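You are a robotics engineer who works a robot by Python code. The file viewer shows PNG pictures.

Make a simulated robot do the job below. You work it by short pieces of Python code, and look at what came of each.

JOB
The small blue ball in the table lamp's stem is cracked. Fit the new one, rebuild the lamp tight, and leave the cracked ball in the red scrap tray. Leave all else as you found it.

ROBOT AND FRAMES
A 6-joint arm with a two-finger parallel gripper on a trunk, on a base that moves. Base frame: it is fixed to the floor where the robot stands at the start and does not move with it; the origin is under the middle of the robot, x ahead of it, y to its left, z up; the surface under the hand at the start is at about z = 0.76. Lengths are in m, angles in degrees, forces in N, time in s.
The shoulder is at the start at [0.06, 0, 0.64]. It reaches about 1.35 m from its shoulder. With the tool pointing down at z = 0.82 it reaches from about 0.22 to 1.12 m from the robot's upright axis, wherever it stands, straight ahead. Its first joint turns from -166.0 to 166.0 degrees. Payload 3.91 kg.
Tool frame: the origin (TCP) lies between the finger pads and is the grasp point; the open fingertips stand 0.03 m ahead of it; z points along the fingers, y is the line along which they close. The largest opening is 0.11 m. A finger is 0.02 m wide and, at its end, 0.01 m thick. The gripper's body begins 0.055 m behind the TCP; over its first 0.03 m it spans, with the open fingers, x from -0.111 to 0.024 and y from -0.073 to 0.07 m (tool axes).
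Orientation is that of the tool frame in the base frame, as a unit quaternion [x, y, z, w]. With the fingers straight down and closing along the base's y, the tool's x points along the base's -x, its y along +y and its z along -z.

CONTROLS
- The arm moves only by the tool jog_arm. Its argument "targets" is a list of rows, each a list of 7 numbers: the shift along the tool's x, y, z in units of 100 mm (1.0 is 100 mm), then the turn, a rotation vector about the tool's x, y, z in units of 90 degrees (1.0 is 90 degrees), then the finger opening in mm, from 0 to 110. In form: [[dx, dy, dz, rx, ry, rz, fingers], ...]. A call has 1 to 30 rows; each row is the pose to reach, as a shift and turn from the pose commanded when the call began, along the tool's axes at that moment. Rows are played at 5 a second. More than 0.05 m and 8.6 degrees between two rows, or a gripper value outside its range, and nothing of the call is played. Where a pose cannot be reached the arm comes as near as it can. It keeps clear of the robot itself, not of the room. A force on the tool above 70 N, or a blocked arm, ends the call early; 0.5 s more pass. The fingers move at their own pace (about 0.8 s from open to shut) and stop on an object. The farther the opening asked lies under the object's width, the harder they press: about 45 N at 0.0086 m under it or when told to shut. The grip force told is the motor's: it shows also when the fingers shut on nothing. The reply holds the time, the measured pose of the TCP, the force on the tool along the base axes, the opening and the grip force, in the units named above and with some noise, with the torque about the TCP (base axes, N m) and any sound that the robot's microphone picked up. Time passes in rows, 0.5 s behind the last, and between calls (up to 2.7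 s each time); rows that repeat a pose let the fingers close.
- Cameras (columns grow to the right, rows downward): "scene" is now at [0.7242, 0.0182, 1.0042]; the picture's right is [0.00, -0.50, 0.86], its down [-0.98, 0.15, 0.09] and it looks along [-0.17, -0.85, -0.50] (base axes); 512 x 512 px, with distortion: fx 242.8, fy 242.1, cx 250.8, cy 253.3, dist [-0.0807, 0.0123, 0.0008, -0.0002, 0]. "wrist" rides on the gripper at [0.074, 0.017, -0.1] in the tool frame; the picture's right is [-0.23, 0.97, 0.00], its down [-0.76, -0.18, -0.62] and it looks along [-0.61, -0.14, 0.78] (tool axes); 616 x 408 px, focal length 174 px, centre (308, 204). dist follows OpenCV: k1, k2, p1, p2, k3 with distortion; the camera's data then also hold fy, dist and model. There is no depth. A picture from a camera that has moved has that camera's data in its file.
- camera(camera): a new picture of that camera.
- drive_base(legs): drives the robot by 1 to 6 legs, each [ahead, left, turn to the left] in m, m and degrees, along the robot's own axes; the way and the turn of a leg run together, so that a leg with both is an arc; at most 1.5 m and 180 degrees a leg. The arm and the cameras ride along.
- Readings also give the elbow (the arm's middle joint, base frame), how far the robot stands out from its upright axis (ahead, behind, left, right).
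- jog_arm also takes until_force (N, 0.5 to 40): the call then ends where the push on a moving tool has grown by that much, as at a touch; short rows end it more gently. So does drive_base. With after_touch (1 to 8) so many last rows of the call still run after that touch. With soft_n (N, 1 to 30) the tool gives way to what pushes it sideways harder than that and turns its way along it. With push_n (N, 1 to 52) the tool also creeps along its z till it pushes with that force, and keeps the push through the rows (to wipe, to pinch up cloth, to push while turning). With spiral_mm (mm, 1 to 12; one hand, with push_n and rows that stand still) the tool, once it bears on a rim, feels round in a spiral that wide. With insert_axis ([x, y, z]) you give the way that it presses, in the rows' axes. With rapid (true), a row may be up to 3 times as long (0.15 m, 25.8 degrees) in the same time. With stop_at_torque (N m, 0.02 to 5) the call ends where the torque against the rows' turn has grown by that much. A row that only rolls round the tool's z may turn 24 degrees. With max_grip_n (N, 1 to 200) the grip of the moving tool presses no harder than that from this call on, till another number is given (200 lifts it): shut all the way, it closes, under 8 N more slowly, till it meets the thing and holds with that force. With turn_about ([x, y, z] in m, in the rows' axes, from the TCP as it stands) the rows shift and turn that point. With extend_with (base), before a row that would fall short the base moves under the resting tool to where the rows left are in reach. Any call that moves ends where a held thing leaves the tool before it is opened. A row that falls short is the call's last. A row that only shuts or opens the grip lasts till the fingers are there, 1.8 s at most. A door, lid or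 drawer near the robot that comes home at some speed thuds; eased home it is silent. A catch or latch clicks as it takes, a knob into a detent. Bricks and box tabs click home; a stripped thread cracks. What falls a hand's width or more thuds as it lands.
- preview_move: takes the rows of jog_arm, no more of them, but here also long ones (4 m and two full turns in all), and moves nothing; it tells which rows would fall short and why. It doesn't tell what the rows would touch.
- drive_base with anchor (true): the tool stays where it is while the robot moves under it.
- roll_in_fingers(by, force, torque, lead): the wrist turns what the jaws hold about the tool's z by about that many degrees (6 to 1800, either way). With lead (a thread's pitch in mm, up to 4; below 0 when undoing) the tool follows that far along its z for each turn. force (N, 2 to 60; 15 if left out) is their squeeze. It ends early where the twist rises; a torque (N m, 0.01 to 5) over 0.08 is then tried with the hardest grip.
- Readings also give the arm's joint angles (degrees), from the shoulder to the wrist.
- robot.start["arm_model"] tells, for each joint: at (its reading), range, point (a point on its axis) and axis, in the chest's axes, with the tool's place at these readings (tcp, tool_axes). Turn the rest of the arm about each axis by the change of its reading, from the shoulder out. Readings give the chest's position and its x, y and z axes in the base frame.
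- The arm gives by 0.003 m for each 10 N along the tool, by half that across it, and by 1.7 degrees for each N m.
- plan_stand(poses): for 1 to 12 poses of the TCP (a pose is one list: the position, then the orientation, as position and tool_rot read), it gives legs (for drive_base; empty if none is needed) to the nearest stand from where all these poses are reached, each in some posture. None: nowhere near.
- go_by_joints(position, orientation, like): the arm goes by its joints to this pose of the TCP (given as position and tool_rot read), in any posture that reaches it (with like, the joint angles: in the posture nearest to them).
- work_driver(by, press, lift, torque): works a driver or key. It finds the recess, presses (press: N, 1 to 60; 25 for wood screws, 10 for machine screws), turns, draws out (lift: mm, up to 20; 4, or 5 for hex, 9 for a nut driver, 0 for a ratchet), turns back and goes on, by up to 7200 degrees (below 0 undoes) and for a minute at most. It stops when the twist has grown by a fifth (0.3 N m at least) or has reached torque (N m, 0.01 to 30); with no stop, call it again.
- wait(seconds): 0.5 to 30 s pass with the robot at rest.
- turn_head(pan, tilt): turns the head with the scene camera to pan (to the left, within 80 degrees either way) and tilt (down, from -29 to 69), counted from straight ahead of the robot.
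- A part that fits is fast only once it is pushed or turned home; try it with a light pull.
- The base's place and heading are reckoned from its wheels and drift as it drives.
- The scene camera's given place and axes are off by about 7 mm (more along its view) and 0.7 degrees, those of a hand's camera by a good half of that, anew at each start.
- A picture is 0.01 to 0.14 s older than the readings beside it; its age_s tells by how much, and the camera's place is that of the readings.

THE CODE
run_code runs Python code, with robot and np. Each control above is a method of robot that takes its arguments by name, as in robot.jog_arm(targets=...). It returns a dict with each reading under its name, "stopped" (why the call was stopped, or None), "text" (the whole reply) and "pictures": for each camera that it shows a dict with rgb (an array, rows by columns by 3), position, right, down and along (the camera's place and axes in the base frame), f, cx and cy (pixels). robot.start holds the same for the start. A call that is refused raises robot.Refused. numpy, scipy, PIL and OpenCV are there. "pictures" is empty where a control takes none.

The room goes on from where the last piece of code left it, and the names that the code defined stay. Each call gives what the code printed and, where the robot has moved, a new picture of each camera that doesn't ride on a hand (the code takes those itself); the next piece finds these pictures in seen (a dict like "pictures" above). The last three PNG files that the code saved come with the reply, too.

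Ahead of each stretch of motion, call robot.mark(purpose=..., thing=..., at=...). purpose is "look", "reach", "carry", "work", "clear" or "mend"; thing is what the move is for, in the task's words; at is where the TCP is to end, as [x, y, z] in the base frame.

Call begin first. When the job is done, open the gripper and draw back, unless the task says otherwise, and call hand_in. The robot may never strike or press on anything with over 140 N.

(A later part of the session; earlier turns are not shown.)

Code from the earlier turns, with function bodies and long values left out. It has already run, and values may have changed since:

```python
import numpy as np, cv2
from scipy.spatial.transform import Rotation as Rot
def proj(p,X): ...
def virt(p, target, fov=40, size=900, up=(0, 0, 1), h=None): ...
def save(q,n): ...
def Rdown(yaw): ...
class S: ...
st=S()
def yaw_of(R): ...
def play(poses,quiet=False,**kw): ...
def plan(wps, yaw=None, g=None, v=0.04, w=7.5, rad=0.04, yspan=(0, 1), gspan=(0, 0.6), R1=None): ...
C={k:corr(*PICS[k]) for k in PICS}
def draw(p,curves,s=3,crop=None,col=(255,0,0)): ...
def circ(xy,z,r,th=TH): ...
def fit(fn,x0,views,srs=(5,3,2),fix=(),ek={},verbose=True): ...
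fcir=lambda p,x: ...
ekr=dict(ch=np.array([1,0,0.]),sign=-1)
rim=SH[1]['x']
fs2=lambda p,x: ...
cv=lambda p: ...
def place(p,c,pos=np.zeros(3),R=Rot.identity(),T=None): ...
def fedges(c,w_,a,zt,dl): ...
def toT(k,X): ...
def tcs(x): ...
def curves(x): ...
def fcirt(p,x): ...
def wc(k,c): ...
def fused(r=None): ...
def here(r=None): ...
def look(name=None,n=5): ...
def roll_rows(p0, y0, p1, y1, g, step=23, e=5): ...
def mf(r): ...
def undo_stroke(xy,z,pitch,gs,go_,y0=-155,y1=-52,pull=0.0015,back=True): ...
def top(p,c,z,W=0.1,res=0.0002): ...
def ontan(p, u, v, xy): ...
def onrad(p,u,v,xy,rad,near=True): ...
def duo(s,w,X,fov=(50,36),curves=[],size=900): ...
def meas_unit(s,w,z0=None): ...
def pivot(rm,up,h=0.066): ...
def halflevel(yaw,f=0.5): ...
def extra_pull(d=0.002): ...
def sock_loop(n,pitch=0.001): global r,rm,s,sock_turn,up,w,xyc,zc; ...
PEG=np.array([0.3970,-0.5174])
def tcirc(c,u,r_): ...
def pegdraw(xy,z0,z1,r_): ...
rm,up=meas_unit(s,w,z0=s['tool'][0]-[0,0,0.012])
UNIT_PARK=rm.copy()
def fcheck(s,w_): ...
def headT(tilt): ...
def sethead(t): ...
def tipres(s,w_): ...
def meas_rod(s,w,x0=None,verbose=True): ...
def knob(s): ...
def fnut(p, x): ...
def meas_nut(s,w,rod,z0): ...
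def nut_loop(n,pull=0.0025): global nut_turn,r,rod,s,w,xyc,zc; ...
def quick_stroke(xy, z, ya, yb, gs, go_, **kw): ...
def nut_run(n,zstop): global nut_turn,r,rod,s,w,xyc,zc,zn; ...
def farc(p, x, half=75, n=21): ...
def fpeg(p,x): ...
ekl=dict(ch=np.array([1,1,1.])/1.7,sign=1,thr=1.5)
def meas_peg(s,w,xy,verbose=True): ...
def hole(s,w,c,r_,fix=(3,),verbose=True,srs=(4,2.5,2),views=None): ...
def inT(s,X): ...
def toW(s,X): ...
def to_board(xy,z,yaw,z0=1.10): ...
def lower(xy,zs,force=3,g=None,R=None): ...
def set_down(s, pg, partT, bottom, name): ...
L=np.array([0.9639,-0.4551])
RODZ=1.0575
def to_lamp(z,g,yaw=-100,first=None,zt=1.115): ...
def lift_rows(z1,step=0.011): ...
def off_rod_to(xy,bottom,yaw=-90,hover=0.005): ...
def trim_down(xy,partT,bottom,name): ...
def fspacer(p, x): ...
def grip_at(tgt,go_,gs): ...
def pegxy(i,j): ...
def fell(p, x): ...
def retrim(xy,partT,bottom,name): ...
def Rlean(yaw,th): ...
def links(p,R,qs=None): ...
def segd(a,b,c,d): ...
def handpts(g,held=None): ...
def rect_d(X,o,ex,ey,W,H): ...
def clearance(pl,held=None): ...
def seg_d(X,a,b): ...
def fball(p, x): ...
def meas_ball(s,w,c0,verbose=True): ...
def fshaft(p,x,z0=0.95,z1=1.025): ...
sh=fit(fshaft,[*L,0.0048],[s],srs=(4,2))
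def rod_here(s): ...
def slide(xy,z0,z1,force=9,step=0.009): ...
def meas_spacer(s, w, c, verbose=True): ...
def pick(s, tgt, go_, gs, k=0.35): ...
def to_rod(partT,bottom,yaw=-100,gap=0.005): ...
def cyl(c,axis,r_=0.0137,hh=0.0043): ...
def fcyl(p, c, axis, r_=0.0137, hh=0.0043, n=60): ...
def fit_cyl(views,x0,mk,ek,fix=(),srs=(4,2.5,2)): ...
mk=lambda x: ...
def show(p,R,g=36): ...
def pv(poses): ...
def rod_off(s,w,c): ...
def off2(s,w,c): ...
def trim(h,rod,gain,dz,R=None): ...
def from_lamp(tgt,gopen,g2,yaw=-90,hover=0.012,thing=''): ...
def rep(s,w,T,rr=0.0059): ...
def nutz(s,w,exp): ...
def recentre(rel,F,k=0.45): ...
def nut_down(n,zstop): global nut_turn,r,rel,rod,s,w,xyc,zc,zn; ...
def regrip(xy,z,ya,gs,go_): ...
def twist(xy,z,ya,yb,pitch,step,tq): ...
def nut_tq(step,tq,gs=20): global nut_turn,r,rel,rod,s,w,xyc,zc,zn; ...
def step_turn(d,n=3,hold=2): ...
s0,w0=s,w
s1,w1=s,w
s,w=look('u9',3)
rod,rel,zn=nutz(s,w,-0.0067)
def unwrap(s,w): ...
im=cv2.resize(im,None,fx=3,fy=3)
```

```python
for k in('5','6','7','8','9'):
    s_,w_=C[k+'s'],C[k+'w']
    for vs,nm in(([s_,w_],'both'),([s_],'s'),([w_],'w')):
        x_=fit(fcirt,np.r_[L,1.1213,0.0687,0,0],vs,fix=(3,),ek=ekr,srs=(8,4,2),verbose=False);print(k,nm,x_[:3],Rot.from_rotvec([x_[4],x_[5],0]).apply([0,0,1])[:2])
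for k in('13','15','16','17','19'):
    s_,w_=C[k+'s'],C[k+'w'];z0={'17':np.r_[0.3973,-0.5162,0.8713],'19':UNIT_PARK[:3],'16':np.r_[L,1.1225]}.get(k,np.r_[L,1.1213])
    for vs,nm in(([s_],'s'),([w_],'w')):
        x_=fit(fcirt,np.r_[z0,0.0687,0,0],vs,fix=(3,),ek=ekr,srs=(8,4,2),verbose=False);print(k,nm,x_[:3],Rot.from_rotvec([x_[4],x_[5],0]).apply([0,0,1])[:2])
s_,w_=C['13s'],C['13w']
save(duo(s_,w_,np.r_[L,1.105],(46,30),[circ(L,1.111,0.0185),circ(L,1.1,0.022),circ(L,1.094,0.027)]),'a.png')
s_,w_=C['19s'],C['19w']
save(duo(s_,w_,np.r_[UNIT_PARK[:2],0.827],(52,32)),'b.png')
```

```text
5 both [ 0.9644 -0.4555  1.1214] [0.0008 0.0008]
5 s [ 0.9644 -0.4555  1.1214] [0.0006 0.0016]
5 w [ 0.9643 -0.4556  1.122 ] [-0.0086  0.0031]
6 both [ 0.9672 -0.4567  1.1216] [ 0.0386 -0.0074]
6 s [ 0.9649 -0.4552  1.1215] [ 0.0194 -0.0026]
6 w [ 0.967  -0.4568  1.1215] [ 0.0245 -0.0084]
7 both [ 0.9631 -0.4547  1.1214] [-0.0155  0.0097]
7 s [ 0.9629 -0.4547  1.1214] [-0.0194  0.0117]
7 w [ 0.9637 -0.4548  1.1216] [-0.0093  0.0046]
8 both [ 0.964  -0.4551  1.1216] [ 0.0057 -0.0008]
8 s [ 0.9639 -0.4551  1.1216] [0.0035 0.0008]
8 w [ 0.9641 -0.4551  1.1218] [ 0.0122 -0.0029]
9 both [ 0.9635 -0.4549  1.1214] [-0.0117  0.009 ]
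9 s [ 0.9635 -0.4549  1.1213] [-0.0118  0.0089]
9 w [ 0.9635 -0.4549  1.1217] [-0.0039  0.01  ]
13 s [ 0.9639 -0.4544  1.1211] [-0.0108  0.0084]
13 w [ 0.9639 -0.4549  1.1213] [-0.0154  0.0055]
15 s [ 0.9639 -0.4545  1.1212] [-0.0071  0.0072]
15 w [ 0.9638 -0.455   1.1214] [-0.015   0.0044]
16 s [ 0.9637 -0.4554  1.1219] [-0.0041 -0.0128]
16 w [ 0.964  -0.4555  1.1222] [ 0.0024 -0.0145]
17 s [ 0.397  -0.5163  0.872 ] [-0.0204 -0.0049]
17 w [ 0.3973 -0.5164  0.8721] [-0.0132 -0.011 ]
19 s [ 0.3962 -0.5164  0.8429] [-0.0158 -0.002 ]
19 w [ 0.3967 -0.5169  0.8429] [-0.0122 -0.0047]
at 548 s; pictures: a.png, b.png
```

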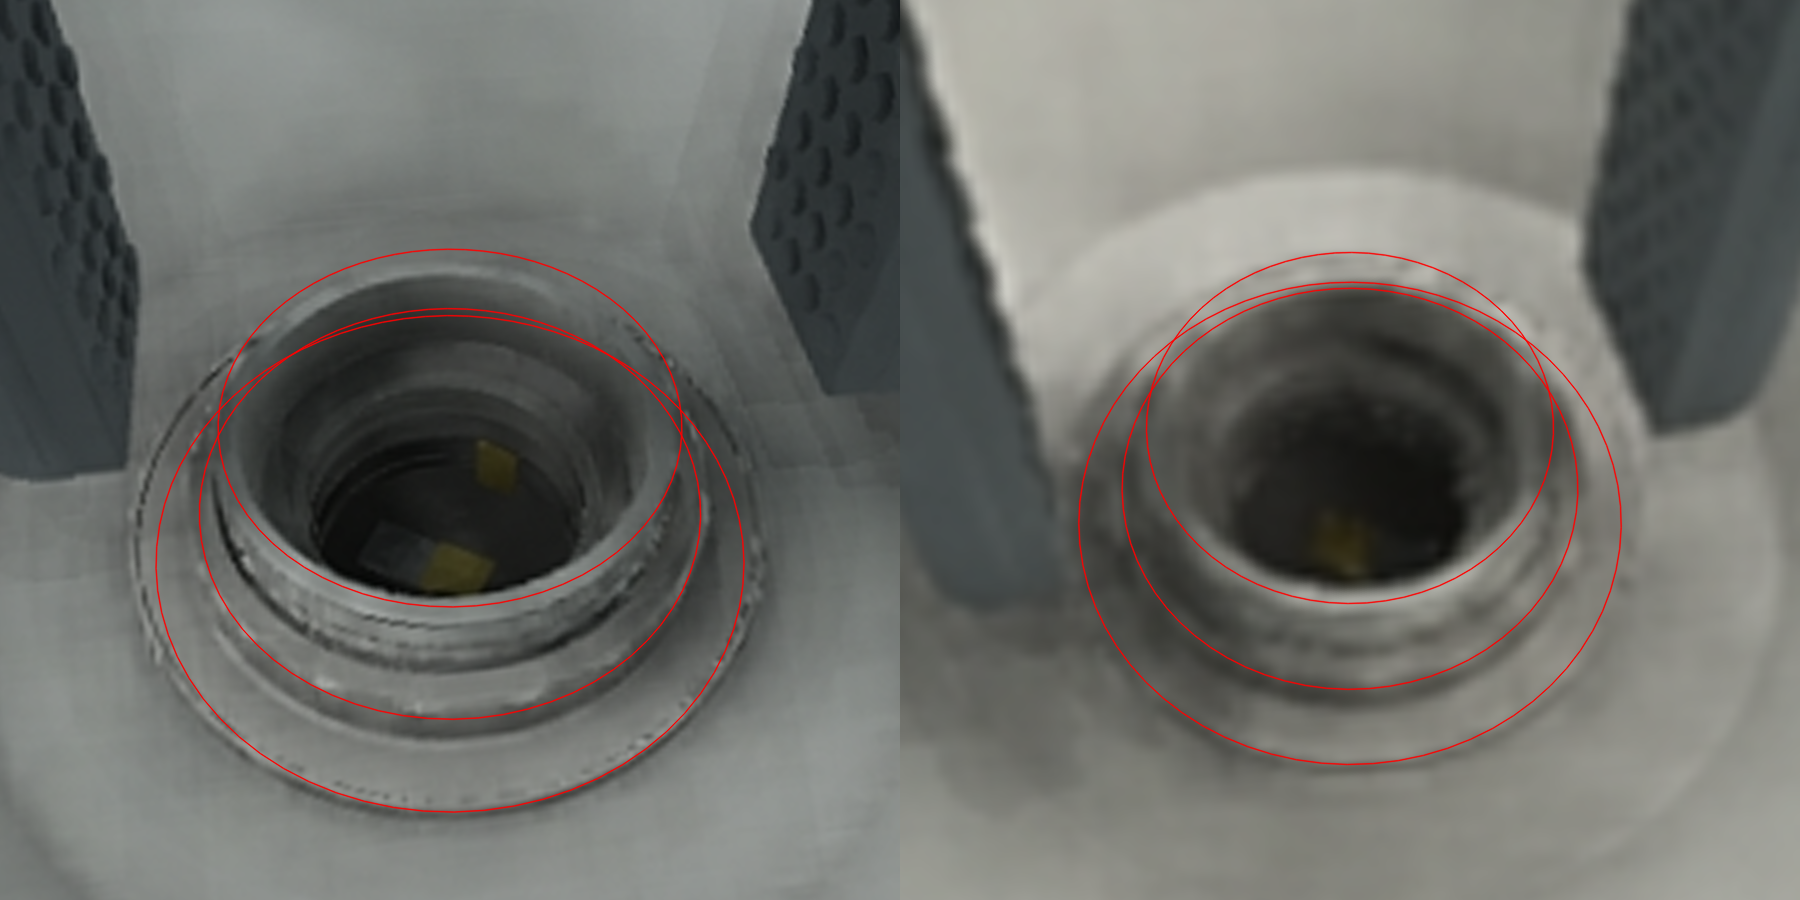

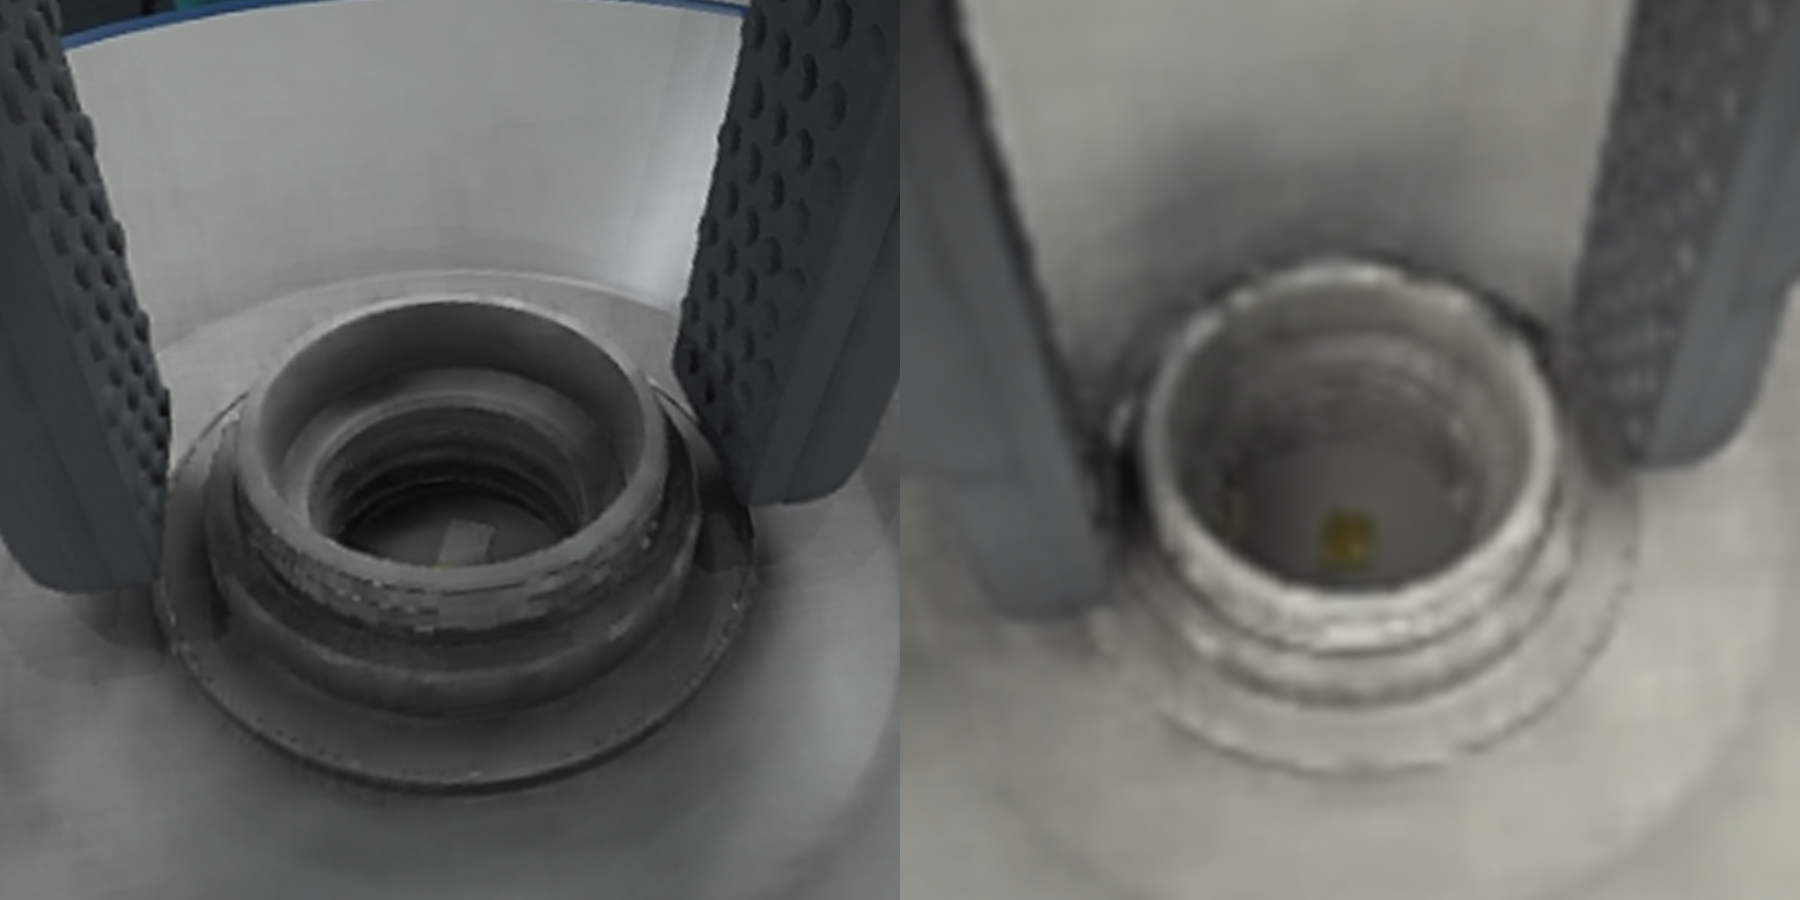

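```python
here()
tS=np.r_[UNIT_PARK[:2],0.8429+0.0115]
robot.mark(purpose='clear',thing='knurled nut',at=[float(L[0]),float(L[1]),1.11])
r=play([(st.p.copy(),st.R,36),(st.p.copy(),st.R,36)],quiet=True)
pl=plan([np.r_[st.p[:2],1.125],np.r_[0.62,-0.495,1.11],np.r_[tS[:2],0.98],tS+[0,0,0.02]],yaw=-60,g=48,v=0.042,rad=[0.025,0.12,0.07],yspan=(0.08,0.85),gspan=(0.3,0.7))+[(tS+[0,0,dz],Rdown(-60),48) for dz in(0.016,0.014)]
t=pv(pl);cl=clearance(pl);print(len(pl),t,cl)
assert t.startswith('every') and len(pl)<=30 and min(cl.values())>0.02
robot.mark(purpose='reach',thing='lamp socket with its shade',at=[float(v) for v in tS])
r=play(pl)
s,w=look('s1');print(s['tool'][0]-st.p)
rm,up=meas_unit(s,w,UNIT_PARK[:3]);print(rm,up)
sh=fit(fcir,[*rm[:2],rm[2]-0.0115,0.0165],[s,w],srs=(4,2),ek=ekl)
save(duo(s,w,np.r_[rm[:2],0.83],(52,32),[circ(sh[:2],sh[2],sh[3])]),'a.png')
```

```text
22 every row is in reach {'back': 0.011, 'right': 0.352, 'fair': 0.061, 'mailer': 0.208, 'sheet': 0.182}
Traceback (most recent call last):
  File "code150", line 7, in <module>
    assert t.startswith('every') and len(pl)<=30 and min(cl.values())>0.02
           ^^^^^^^^^^^^^^^^^^^^^^^^^^^^^^^^^^^^^^^^^^^^^^^^^^^^^^^^^^^^^^^
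AssertionError
at 549 s; pictures: scene
```

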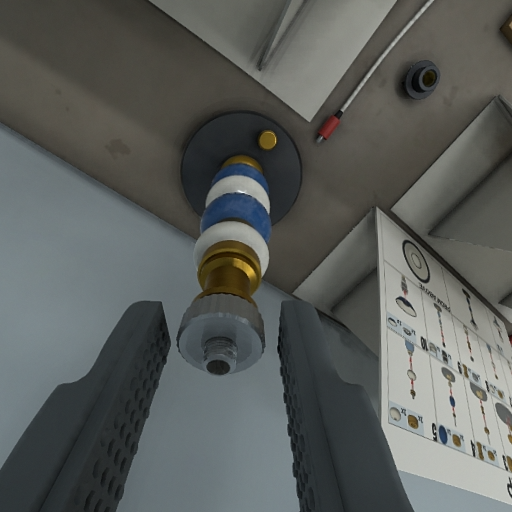

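```python
print([clearance([x])['back'] for x in pl[:6]],clearance([(st.p,st.R,st.g)]))
robot.mark(purpose='reach',thing='lamp socket with its shade',at=[float(v) for v in tS])
r=play(pl)
s,w=look('s1');print(s['tool'][0]-st.p)
rm,up=meas_unit(s,w,UNIT_PARK[:3]);print(rm,up)
sh=fit(fcir,[*rm[:2],rm[2]-0.0115,0.0165],[s,w],srs=(4,2),ek=ekl)
save(duo(s,w,np.r_[rm[:2],0.83],(52,32),[circ(sh[:2],sh[2],sh[3])]),'a.png')
```

```text
[0.011, 0.013, 0.048, 0.089, 0.133, 0.177] {'back': 0.011, 'right': 0.588, 'fair': 0.098, 'mailer': 0.201, 'sheet': 0.172}
t 553.7 p [0.3961, -0.509, 0.866] yaw -60.8 z [-0.     0.007 -1.   ] F [0.3, -0.7, -0.6] T [0.0, 0.01, 0.0] w 0.048 0.1 q [40.6, -22.0, 0.0, 131.0, 0.4, 71.3, 1.9] stop None ["joints allow a turn about the tool's z of: [170.0, -170.0]"]
[-0.0014  0.0073 -0.002 ]
[ 0.3969 -0.5164  0.8423  0.0687 -0.0003 -0.0168] [-0.0168  0.0003  0.9999]
[ 0.3973 -0.5163  0.8303  0.0167] n [73, 73] med px 0.30
at 554 s; pictures: scene, a.png
```

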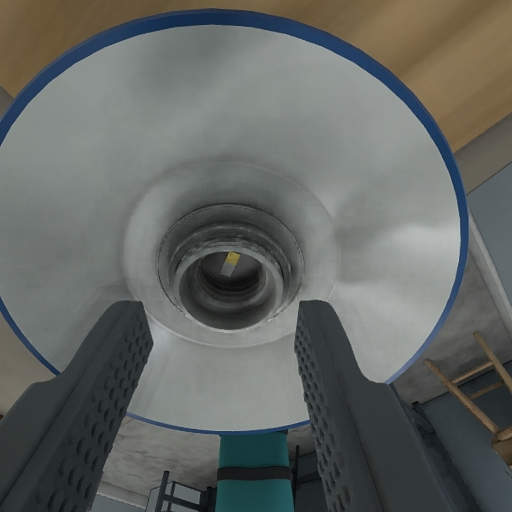

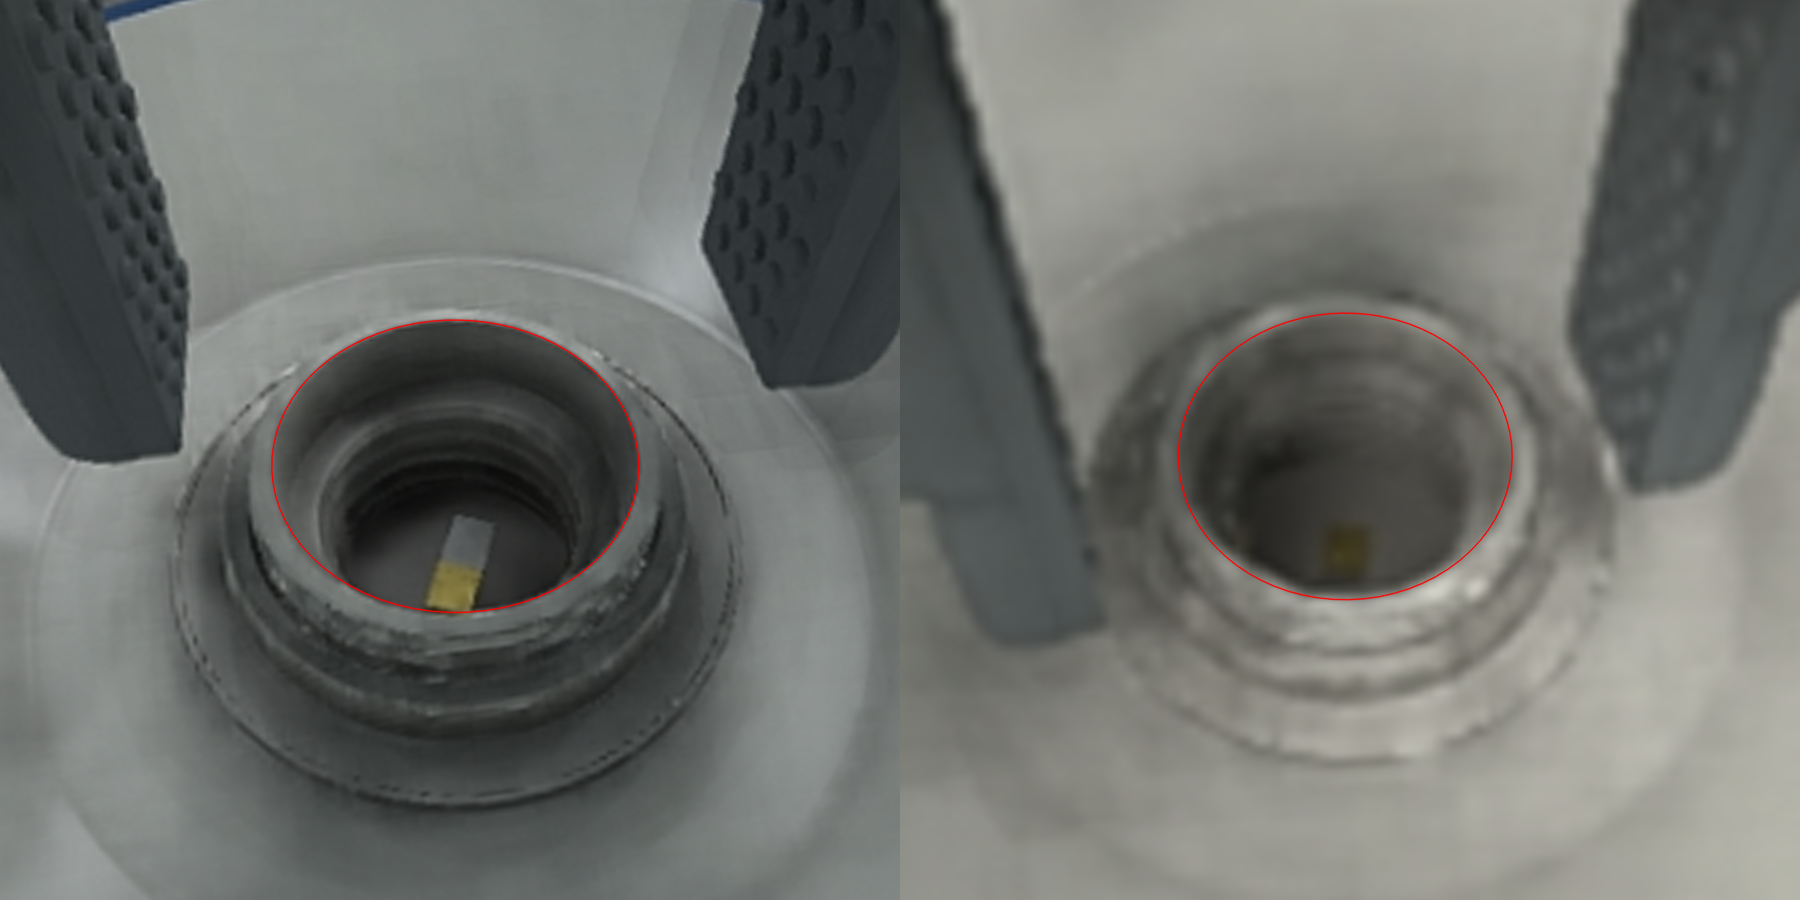

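```python
cS=sh[:2]
def arc(p,r_,z,span=60):
    a=np.arctan2(*(p['position'][:2]-cS)[::-1]);return circ(cS,z,r_,a+np.radians(np.linspace(-span,span,31)))
q=virt(s,np.r_[cS,0.825],40,1000);q2=virt(w,np.r_[cS,0.825],26,1000)
cv_=lambda p:[arc(p,0.0188,0.8303,95),arc(p,0.0188,0.8243,95),arc(p,0.0215,0.8243,95),arc(p,0.0215,0.8193,95),arc(p,0.0285,0.8193,95)]
g_=lambda im:np.clip((im/255.)**0.8*300,0,255).astype(np.uint8)
q['rgb']=g_(q['rgb'])
save(np.hstack([draw(q,cv_(s),1),draw(q2,cv_(w),1)]),'a.png')
```

```text
at 554 s; pictures: a.png
```

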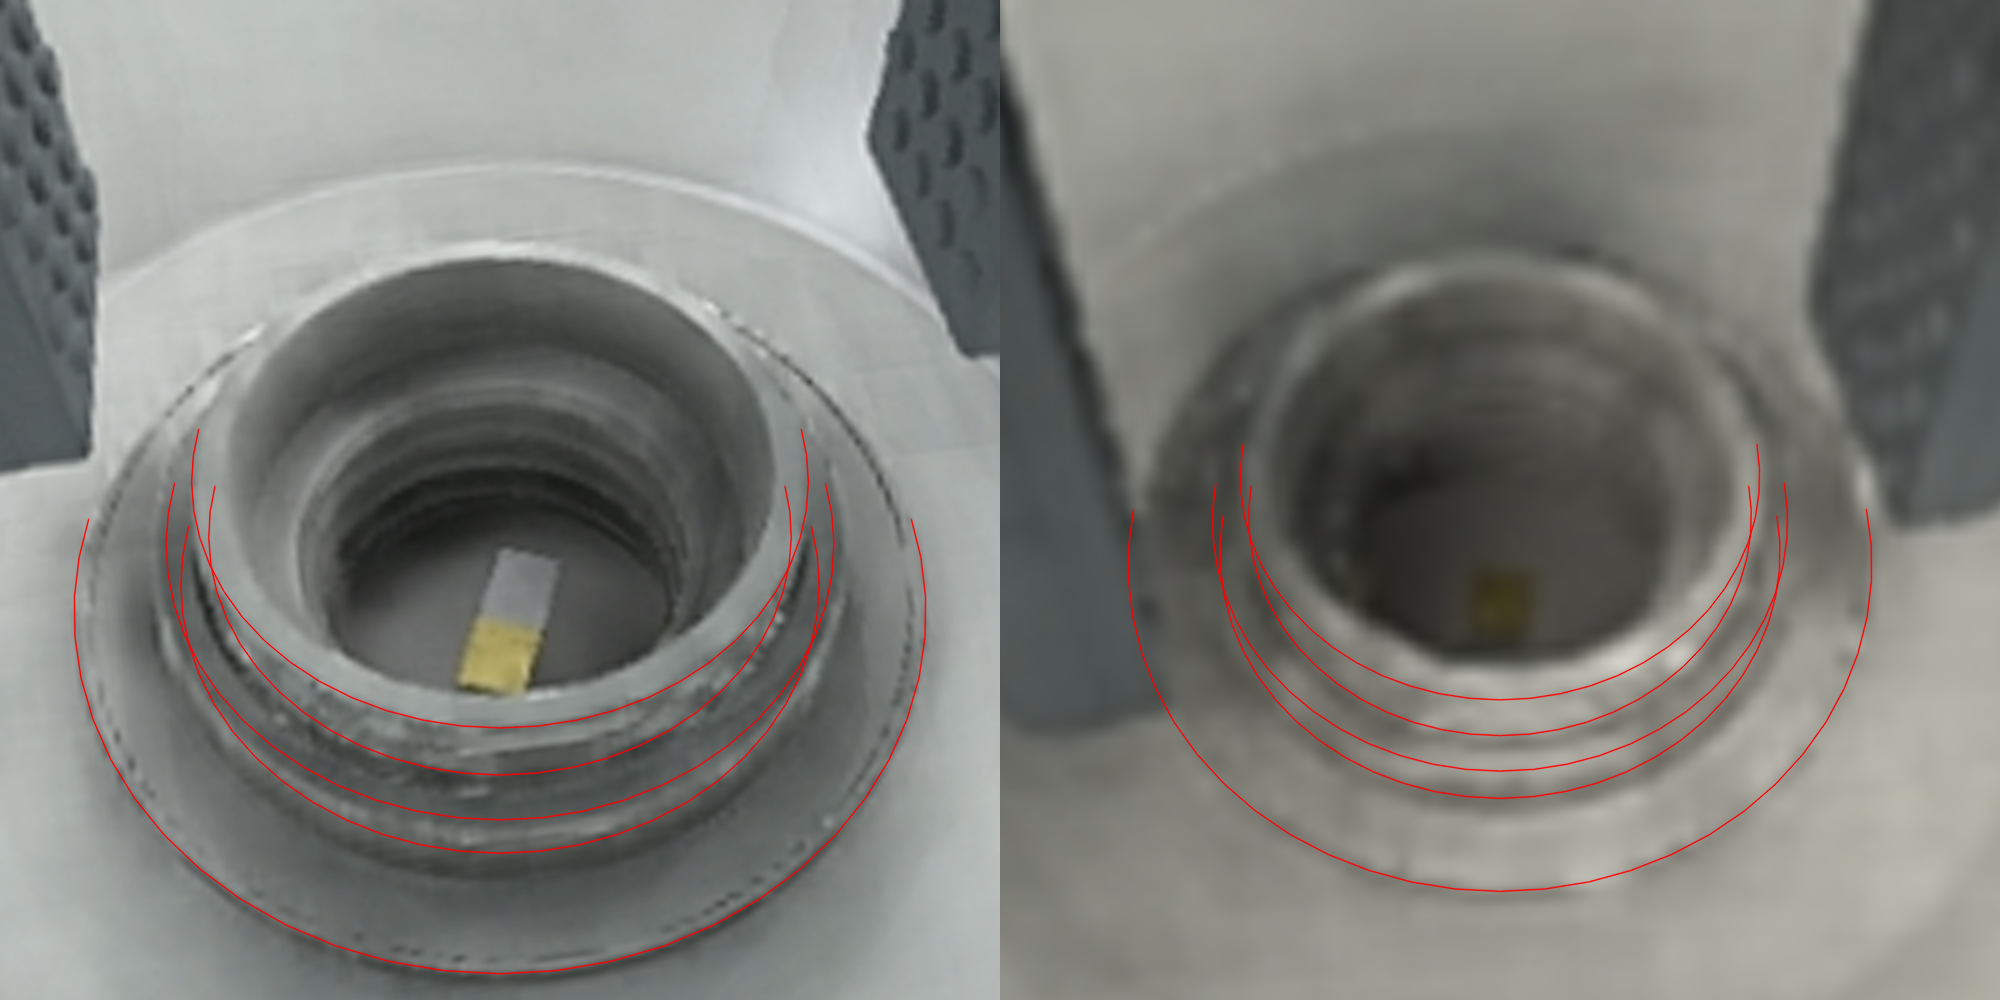

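```python
tg=np.r_[cS,0.8542];p,R=s['tool'];st.p=p+(st.p-p)*0.4;st.R=Rot.from_rotvec((st.R*R.inv()).as_rotvec()*0.4)*R;R=Rdown(-60)
r=play([(np.r_[tg[:2],0.863],R,48),(tg+[0,0,0.002],R,48),(tg,R,48),(tg,R,48)])
s,w=look('s2');rm,up=meas_unit(s,w,UNIT_PARK[:3]);sh=fit(fcir,[*rm[:2],rm[2]-0.012,0.0167],[s,w],srs=(4,2),ek=ekl)
print(inT(s,rm[:3]),inT(s,sh[:3]),up,s['tool'][1].apply([0,0,-1]),s['tool'][0]-st.p)
```

```text
t 554.7 p [0.3966, -0.5131, 0.8542] yaw -60.3 z [-0.002 -0.003 -1.   ] F [-0.3, 0.3, 1.5] T [0.0, 0.04, 0.03] w 0.048 0.0 q [40.2, -21.4, 0.0, 132.0, -0.2, 69.3, 2.0] stop None ["joints allow a turn about the tool's z of: [170.0, -170.0]"]
[ 0.3966 -0.5163  0.831   0.0166] n [73, 73] med px 0.24
[-0.0028 -0.0026  0.011 ] [-0.0029 -0.002   0.0231] [-0.0174  0.0002  0.9998] [0.0013 0.0033 1.    ] [-0.0004  0.0036 -0.0001]
at 555 s; pictures: scene
```

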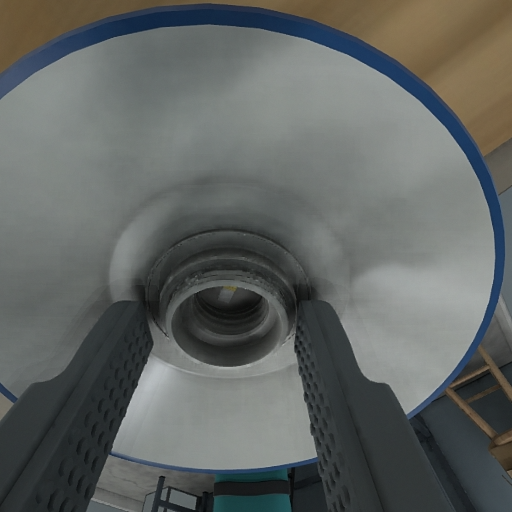

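```python
d=np.r_[(sh[:2]+rm[:2])/2-s['tool'][0][:2],0.0]
p1=st.p+d*0.85+[0,0,0.0004]
r=play([(p1,st.R,45)]*3,quiet=True)
s,w=look('s3');rm,up=meas_unit(s,w,UNIT_PARK[:3]);sh=fit(fcir,[*rm[:2],rm[2]-0.012,0.0167],[s,w],srs=(4,2),ek=ekl)
print(inT(s,rm[:3]),inT(s,sh[:3]),up,mf(r))
e=inT(s,sh[:3]);rm0,up0=rm,up
if np.hypot(*e[:2])<0.0012:
    p1=st.p+np.r_[(sh[:2]-s['tool'][0][:2])*0.7,0]
    r=play([(p1,st.R,45),(p1,st.R,29),(p1,st.R,29),(p1,st.R,29)]);print(mf(r))
    s,w=look('s4');rm,up=meas_unit(s,w,UNIT_PARK[:3]);sh=fit(fcir,[*rm[:2],rm[2]-0.012,0.0167],[s,w],srs=(4,2),ek=ekl)
    print(inT(s,rm[:3]),inT(s,sh[:3]),up,s['tool'][1].inv().apply(up))
    save(duo(s,w,np.r_[rm[:2],0.83],(52,32),[circ(sh[:2],sh[2],sh[3])]),'a.png')
```

```text
[ 0.3976 -0.5158  0.8305  0.0166] n [73, 73] med px 0.26
[-0.0001 -0.0004  0.0121] [-0.0001  0.0001  0.0241] [-0.0167 -0.0006  0.9999] [-0.13 -0.13  0.9 ]
t 556.4 p [0.3976, -0.5162, 0.8551] yaw -60.3 z [-0.003 -0.005 -1.   ] F [-0.4, -0.2, 2.6] T [-0.05, 0.04, 0.01] w 0.0368 39.5 q [40.3, -21.1, 0.0, 131.7, -0.3, 69.3, 1.9] stop None ['mean force: [0.42, -0.28, 2.49]', "joints allow a turn about the tool's z of: [170.0, -170.0]"]
[ 0.42 -0.28  2.49]
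[ 0.3973 -0.5159  0.8305  0.0166] n [70, 73] med px 0.26
[-0.     -0.0003  0.012 ] [-0.0002 -0.0001  0.0241] [-0.0154  0.0008  0.9999] [ 0.0071 -0.0177 -0.9998]
at 556 s; pictures: scene, a.png
```

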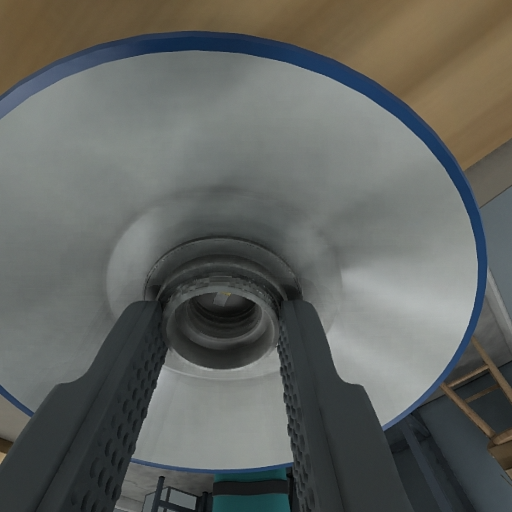

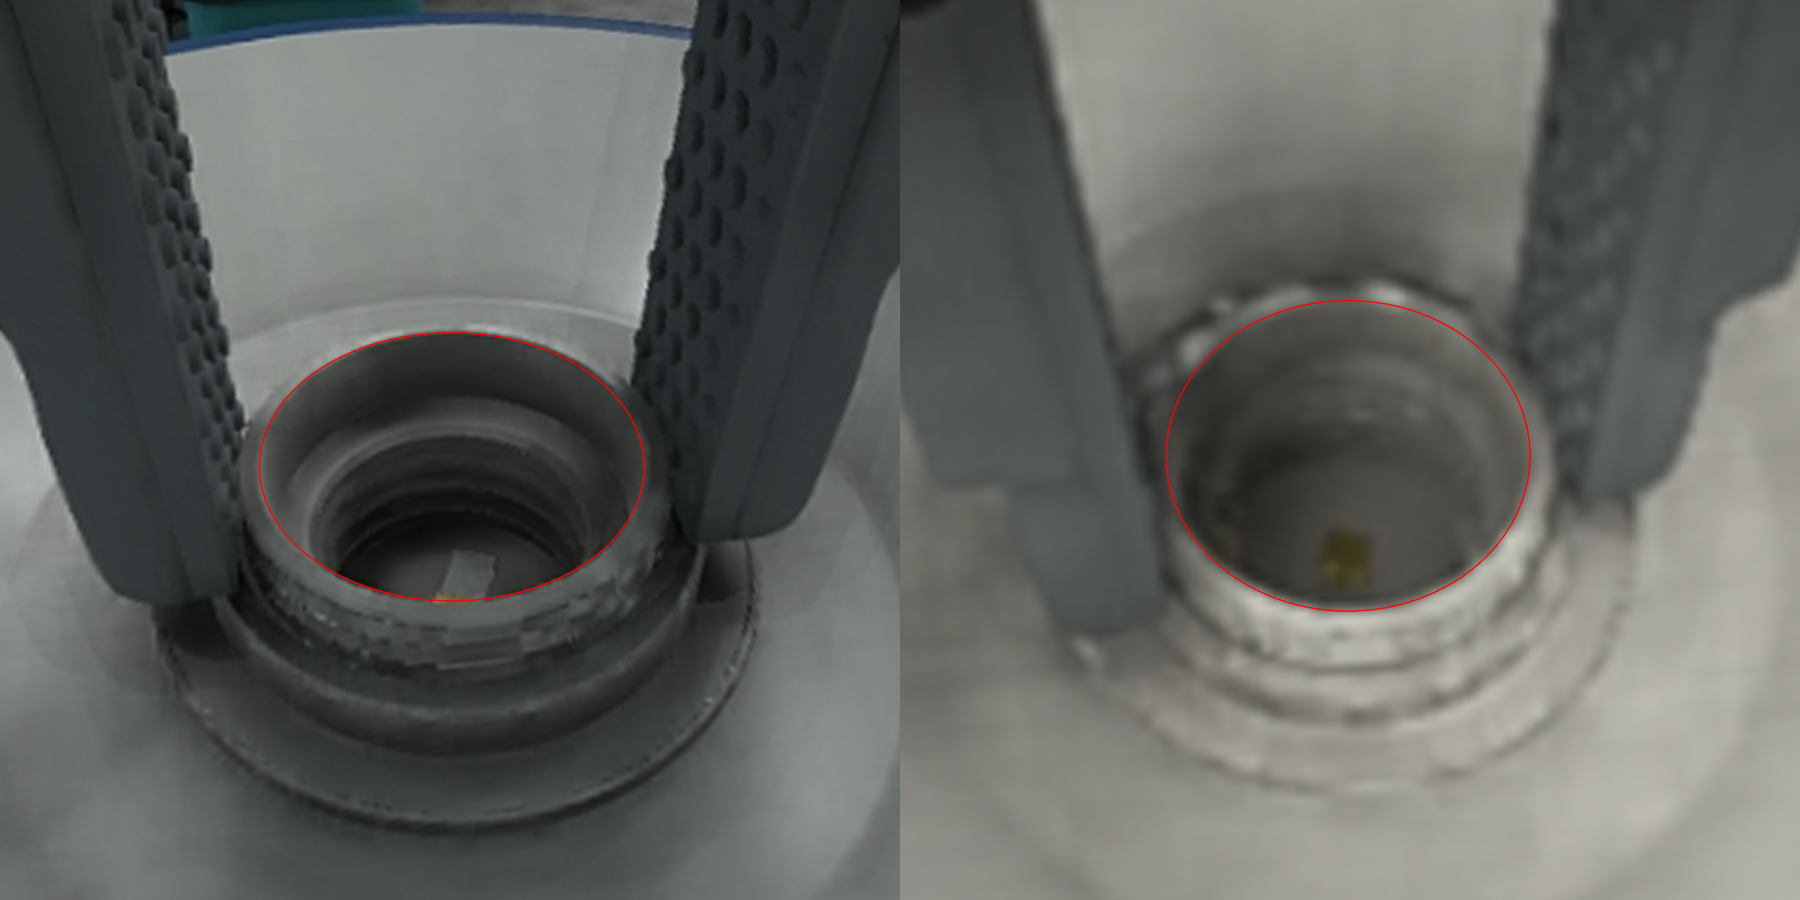

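```python
def tiltof(x_): return Rot.from_rotvec([x_[4],x_[5],0]).apply([0,0,1])[:2]
for k,z0 in(('13',np.r_[L,1.1213]),('14',np.r_[L,1.1213]),('15',np.r_[L,1.1213]),('16',np.r_[L,1.1222]),('17',np.r_[0.3973,-0.5162,0.872]),('19',UNIT_PARK[:3]),('s1',UNIT_PARK[:3]),('s2',UNIT_PARK[:3]),('s3',UNIT_PARK[:3]),('s4',UNIT_PARK[:3])):
    s_,w_=C[k+'s'],C[k+'w'];rm_,up_=meas_unit(s_,w_,z0);Ri=s_['tool'][1].inv()
    x_=fit(fcirt,np.r_[rm_[:2],rm_[2]-0.012,0.0166,0,0],[s_],srs=(3,2,1.5),fix=(3,),ek=ekl,verbose=False)
    f_=fit(fcirt,np.r_[x_[:2],rm_[2]-0.0228,0.0277,0,0],[s_],srs=(2.5,2,1.5),fix=(3,),ek=dict(ch=np.ones(3)/1.7,sign=1),verbose=False)
    T=lambda v:np.round(Ri.apply(np.r_[v,0])[:2]*1e3,1)
    print(k,'shade',T(up_[:2]),'shell',T(tiltof(x_)),'flange',T(tiltof(f_)),'| rim-shell',T(rm_[:2]-x_[:2]),'flange-shell',T(f_[:2]-x_[:2]),'dz',np.round([x_[2]-rm_[2],f_[2]-rm_[2]],4))
```

```text
13 shade [-8.3 -9.5] shell [-14.7  -8.5] flange [-21.8 -20.7] | rim-shell [0.3 0.1] flange-shell [0.5 0.2] dz [-0.0115 -0.0231]
14 shade [-7.8 -7.6] shell [-13.9  -6.9] flange [  4.7 -12.9] | rim-shell [0.4 0.2] flange-shell [0.4 0.1] dz [-0.0116 -0.0229]
15 shade [-4.7 -6.2] shell [-60.6 -13.3] flange [-26.9 -16.4] | rim-shell [-1.7 -0. ] flange-shell [0.7 0. ] dz [-0.0139 -0.0228]
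16 shade [ -8.  -10.3] shell [-32.6  -7.5] flange [  5.1 -25.4] | rim-shell [-0.3 -0.2] flange-shell [-0.4  0.1] dz [-0.0123 -0.0226]
17 shade [  5.2 -19.5] shell [-22.7 -25.5] flange [-18.2  -8.3] | rim-shell [-0.4 -0.4] flange-shell [-0.9 -0.1] dz [-0.0126 -0.0219]
19 shade [  1.7 -12.5] shell [  3.3 -13.7] flange [ 29.9 -15. ] | rim-shell [ 0.2 -0. ] flange-shell [-0. -0.] dz [-0.0114 -0.0225]
s1 shade [  8.5 -14.5] shell [  5.3 -17.9] flange [  3.1 -11.1] | rim-shell [ 0.7 -0.3] flange-shell [0.4 0.1] dz [-0.0113 -0.0231]
s2 shade [  8.8 -15. ] shell [  1.4 -16.4] flange [ 21.  -12.3] | rim-shell [ 0.6 -0.3] flange-shell [0.2 0.1] dz [-0.0116 -0.023 ]
s3 shade [  7.8 -14.8] shell [ -0.4 -13.8] flange [18.4 -9.6] | rim-shell [ 0.5 -0.3] flange-shell [ 0.1 -0. ] dz [-0.0117 -0.023 ]
s4 shade [  8.3 -13. ] shell [-24.9 -15.6] flange [ 20.7 -42.6] | rim-shell [-0.7 -0.3] flange-shell [-0.9 -0.4] dz [-0.0129 -0.0215]
at 556 s; pictures: none, as the robot has not moved
```

```python
rT=inT(s,rm[:3]);uTl=s['tool'][1].inv().apply(up);capT=rT-uTl*0.0704;print(rT,uTl,capT)
def upright(yaw,uTl):
    R=Rdown(yaw);return Rot.align_vectors([[0,0,1]],[R.apply(uTl)])[0]*R
R1=upright(-55,uTl);tH=np.r_[L,RODZ+0.006]-R1.apply(capT)
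held=[list(rT+[0.071*np.cos(a),0.071*np.sin(a),0.003]) for a in np.radians(np.arange(0,360,20))]+[list(capT+[0.02*np.cos(a),0.02*np.sin(a),0]) for a in np.radians(np.arange(0,360,45))]
pre=[(st.p+[0,0,dz],st.R,st.g) for dz in(0.002,0.007,0.016)];keep=st.p.copy();st.p=pre[-1][0].copy()
pl=pre+plan([np.r_[st.p[:2],1.0],np.r_[0.62,-0.495,1.17],tH+[0,0,0.028],tH+[0,0,0.005]],R1=R1,v=0.037,rad=[0.08,0.12,0.022],yspan=(0.05,0.9));st.p=keep
pl+=[(tH+[0,0,dz],R1,st.g) for dz in(0.002,0.0007,0)]
t=pv(pl);cl=clearance(pl,held);print(len(pl),t,cl,tH)
```

```text
[-0.     -0.0003  0.012 ] [ 0.0071 -0.0177 -0.9998] [-0.0005  0.001   0.0824]
29 every row is in reach {'back': 0.008, 'right': 0.35, 'fair': 0.064, 'mailer': 0.203, 'sheet': 0.167} [ 0.9643 -0.4548  1.1459]
at 556 s; pictures: scene
```

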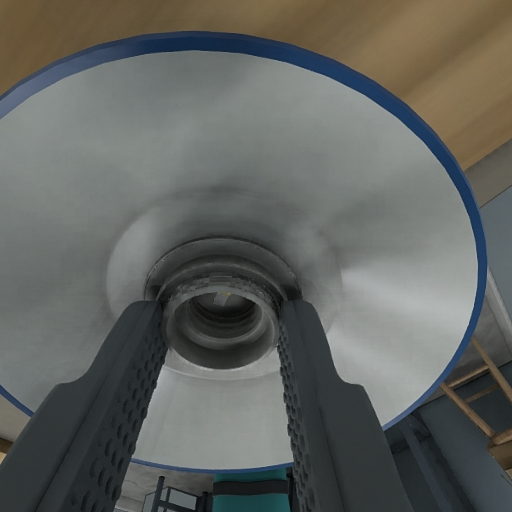

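```python
R1=upright(-65,uTl);tH=np.r_[L,RODZ+0.007]-R1.apply(capT)
keep=st.p.copy();st.p=pre[-1][0].copy()
pl=pre+plan([np.r_[st.p[:2],1.0],np.r_[0.62,-0.495,1.17],tH+[0,0,0.028],tH+[0,0,0.005]],R1=R1,v=0.036,rad=[0.08,0.12,0.022],yspan=(0.05,0.9));st.p=keep
pl+=[(tH+[0,0,dz],R1,st.g) for dz in(0.002,0.0007,0)]
t=pv(pl);cl=clearance(pl,held);print(len(pl),t,cl,tH)
assert t.startswith('every') and len(pl)<=30 and min(cl.values())>0.012
robot.mark(purpose='carry',thing='lamp socket with its shade onto the rod',at=[float(L[0]),float(L[1]),1.1373])
r=play(pl)
s,w=look('s5');print(s['tool'][0]-st.p)
def unit(s,w):
    rm,up=meas_unit(s,w,toW(s,rT));cap=pivot(rm,up,0.0704)
    print('rim in tool',inT(s,rm[:3]),'axis in tool',s['tool'][1].inv().apply(up)[:2],'up',up[:2],'cap-tip mm',np.round((cap-np.r_[L,RODZ])*1e3,2),'rim z %.4f'%rm[2]);return rm,up,cap
rm,up,cap=unit(s,w)
```

```text
29 every row is in reach {'back': 0.017, 'right': 0.35, 'fair': 0.064, 'mailer': 0.205, 'sheet': 0.169} [ 0.9644 -0.4549  1.1469]
t 562.5 p [0.9657, -0.4546, 1.146] yaw -65.3 z [-0.021  0.004 -1.   ] F [0.6, -0.6, -0.9] T [0.01, 0.0, 0.0] w 0.0368 40.3 q [-0.3, 23.2, 0.0, 51.6, -0.2, 106.1, 47.3] stop None ["joints allow a turn about the tool's z of: [100.0, -200.0]"]
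[ 0.0014  0.001  -0.0008]
rim in tool [-0.0001 -0.0003  0.012 ] axis in tool [ 0.007  -0.0173] up [ 0.001 -0.004] cap-tip mm [1.33 1.3  6.25] rim z 1.1341
at 563 s; pictures: scene
```

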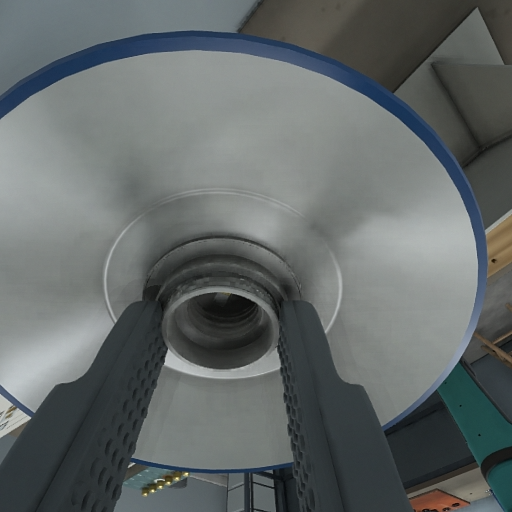

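```python
r=trim(cap,L+[0.0001,0],0.65,-0.004)
s,w=look('s6');rm,up,cap=unit(s,w);print(mf(r),s['tool'][0]-st.p)
for i in range(3):
    p_,R_=fused();print(np.round((p_+R_.apply(capT)-np.r_[L,RODZ])*1e3,2))
```

```text
rim in tool [-0.0001 -0.0003  0.012 ] axis in tool [ 0.007  -0.0174] up [ 0.0007 -0.0041] cap-tip mm [-0.78  1.23  1.7 ] rim z 1.1296
[ 0.3  0.2 -1.8] [ 0.0001  0.0018 -0.0013]
[-0.77  1.26  1.69]
[-0.77  1.26  1.69]
[-0.77  1.26  1.69]
at 563 s; pictures: scene
```

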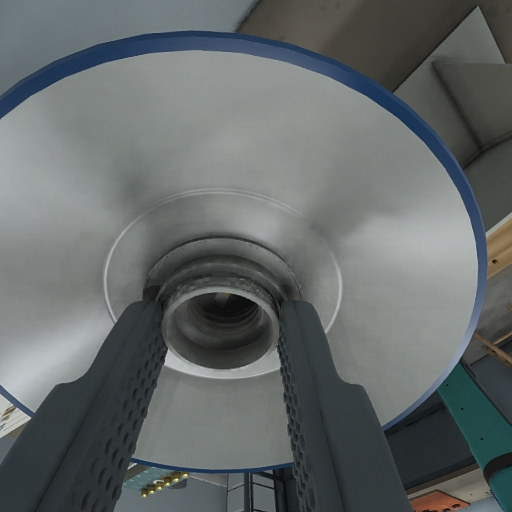

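```python
def avgpose(n=3):
    P=[];Rs=[]
    for i in range(n):
        if i: st.last=robot.wait(seconds=0.5)
        p_,R_=fused();P.append(p_);Rs.append(R_)
    return np.array(P),Rot.concatenate(Rs)
r=trim(cap,L+[0.0001,0],0.85,0.0)
P_,Rs_=avgpose(3);caps=P_+Rs_.apply(capT);print(np.round((caps-np.r_[L,RODZ])*1e3,2),mf(st.last))
```

```text
[[ 0.41 -0.77  1.16]
 [ 0.39 -0.69  1.22]
 [ 0.39 -0.69  1.22]] [-0.3   0.09 -1.23]
at 565 s; pictures: scene
```

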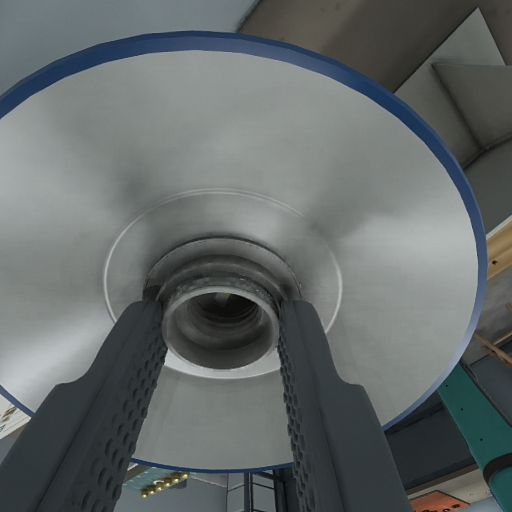

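```python
xy=st.p[:2]+[-0.0001,0.00035];z0=st.p[2]
r=lower(xy,[z0-0.0004,z0-0.0012,z0-0.0022,z0-0.0032,z0-0.0042,z0-0.0052,z0-0.0062,z0-0.007],force=3.5)
s,w=look('s7');rm,up,cap=unit(s,w)
```

```text
t 567.0 p [0.9641, -0.4557, 1.1375] yaw -65.3 z [-0.021  0.004 -1.   ] F [-0.8, 1.2, -1.8] T [0.05, -0.01, 0.03] w 0.0368 40.1 q [-0.1, 22.8, 0.0, 53.1, -0.2, 105.1, 47.1] stop stopped in row 7: the force on the tool changed by as much as was asked; the commanded pose now lies on the row's line, as far along as the tool got ["joints allow a turn about the tool's z of: [100.0, -200.0]", "stopped in row 7: the force on the tool changed by as much as was asked; the commanded pose now lies on the row's line, as far along as the tool got"]
rim in tool [-0.0001 -0.0003  0.012 ] axis in tool [ 0.0014 -0.0167] up [ 0.0039 -0.009 ] cap-tip mm [-0.29  0.09 -2.13] rim z 1.1258
at 567 s; pictures: scene
```

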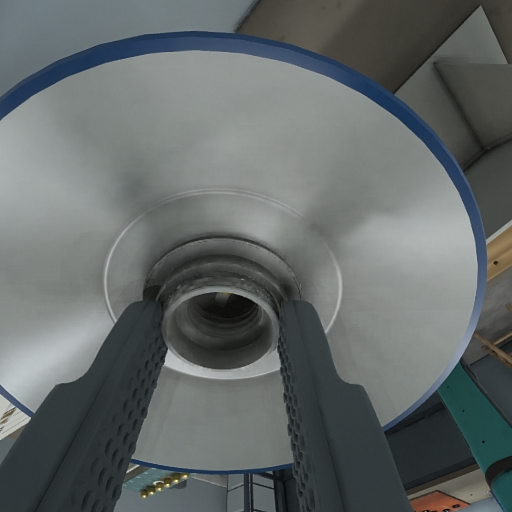

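```python
robot.mark(purpose='work',thing='lamp socket, screwed down on the rod',at=[float(L[0]),float(L[1]),1.1333])
here();p0,R0=st.p.copy(),st.R;rows=[];A=-100;n=13
piv=np.r_[cap[:2],p0[2]]
for i in range(n):
    u=(i+1)/n;Rz=Rot.from_euler('z',A*u,degrees=True)
    rows.append((piv+Rz.apply(p0-piv)-[0,0,0.0013+0.00028*u],Rz*R0,st.g))
rows+=[rows[-1]]*2
r=play(rows,stop_at_torque=0.15);print(mf(r));sock_turn=-A
s,w=look('s8');rm,up,cap=unit(s,w)
```

```text
t 570.2 p [0.9632, -0.4553, 1.1374] yaw -165.3 z [ 0.008  0.019 -1.   ] F [1.9, -0.4, 1.7] T [0.0, -0.03, 0.0] w 0.0368 39.8 q [0.2, 22.0, 0.0, 54.2, 1.1, 103.4, 147.1] stop None ['mean force: [1.17, 0.33, 1.22]', "joints allow a turn about the tool's z of: [10.0, -300.0]"]
[1.17 0.33 1.22]
rim in tool [-0.0001 -0.0003  0.0119] axis in tool [ 0.003  -0.0146] up [-0.0086 -0.0023] cap-tip mm [ 0.19  0.05 -2.32] rim z 1.1256
at 570 s; pictures: scene
```

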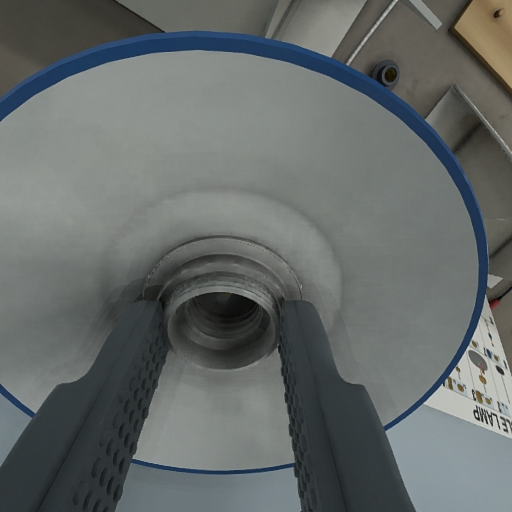

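```python
r=extra_pull(0.0024)
s,w=look('s9',3);rm,up,cap=unit(s,w)
```

```text
extra pull F [ 1.6   1.79 -3.41] [0.9632, -0.4555, 1.1374] [0.06, -0.04, 0.0]
rim in tool [-0.0001 -0.0003  0.012 ] axis in tool [ 0.0027 -0.0147] up [-0.0094 -0.0053] cap-tip mm [ 0.81  0.09 -2.42] rim z 1.1255
at 571 s; pictures: scene
```

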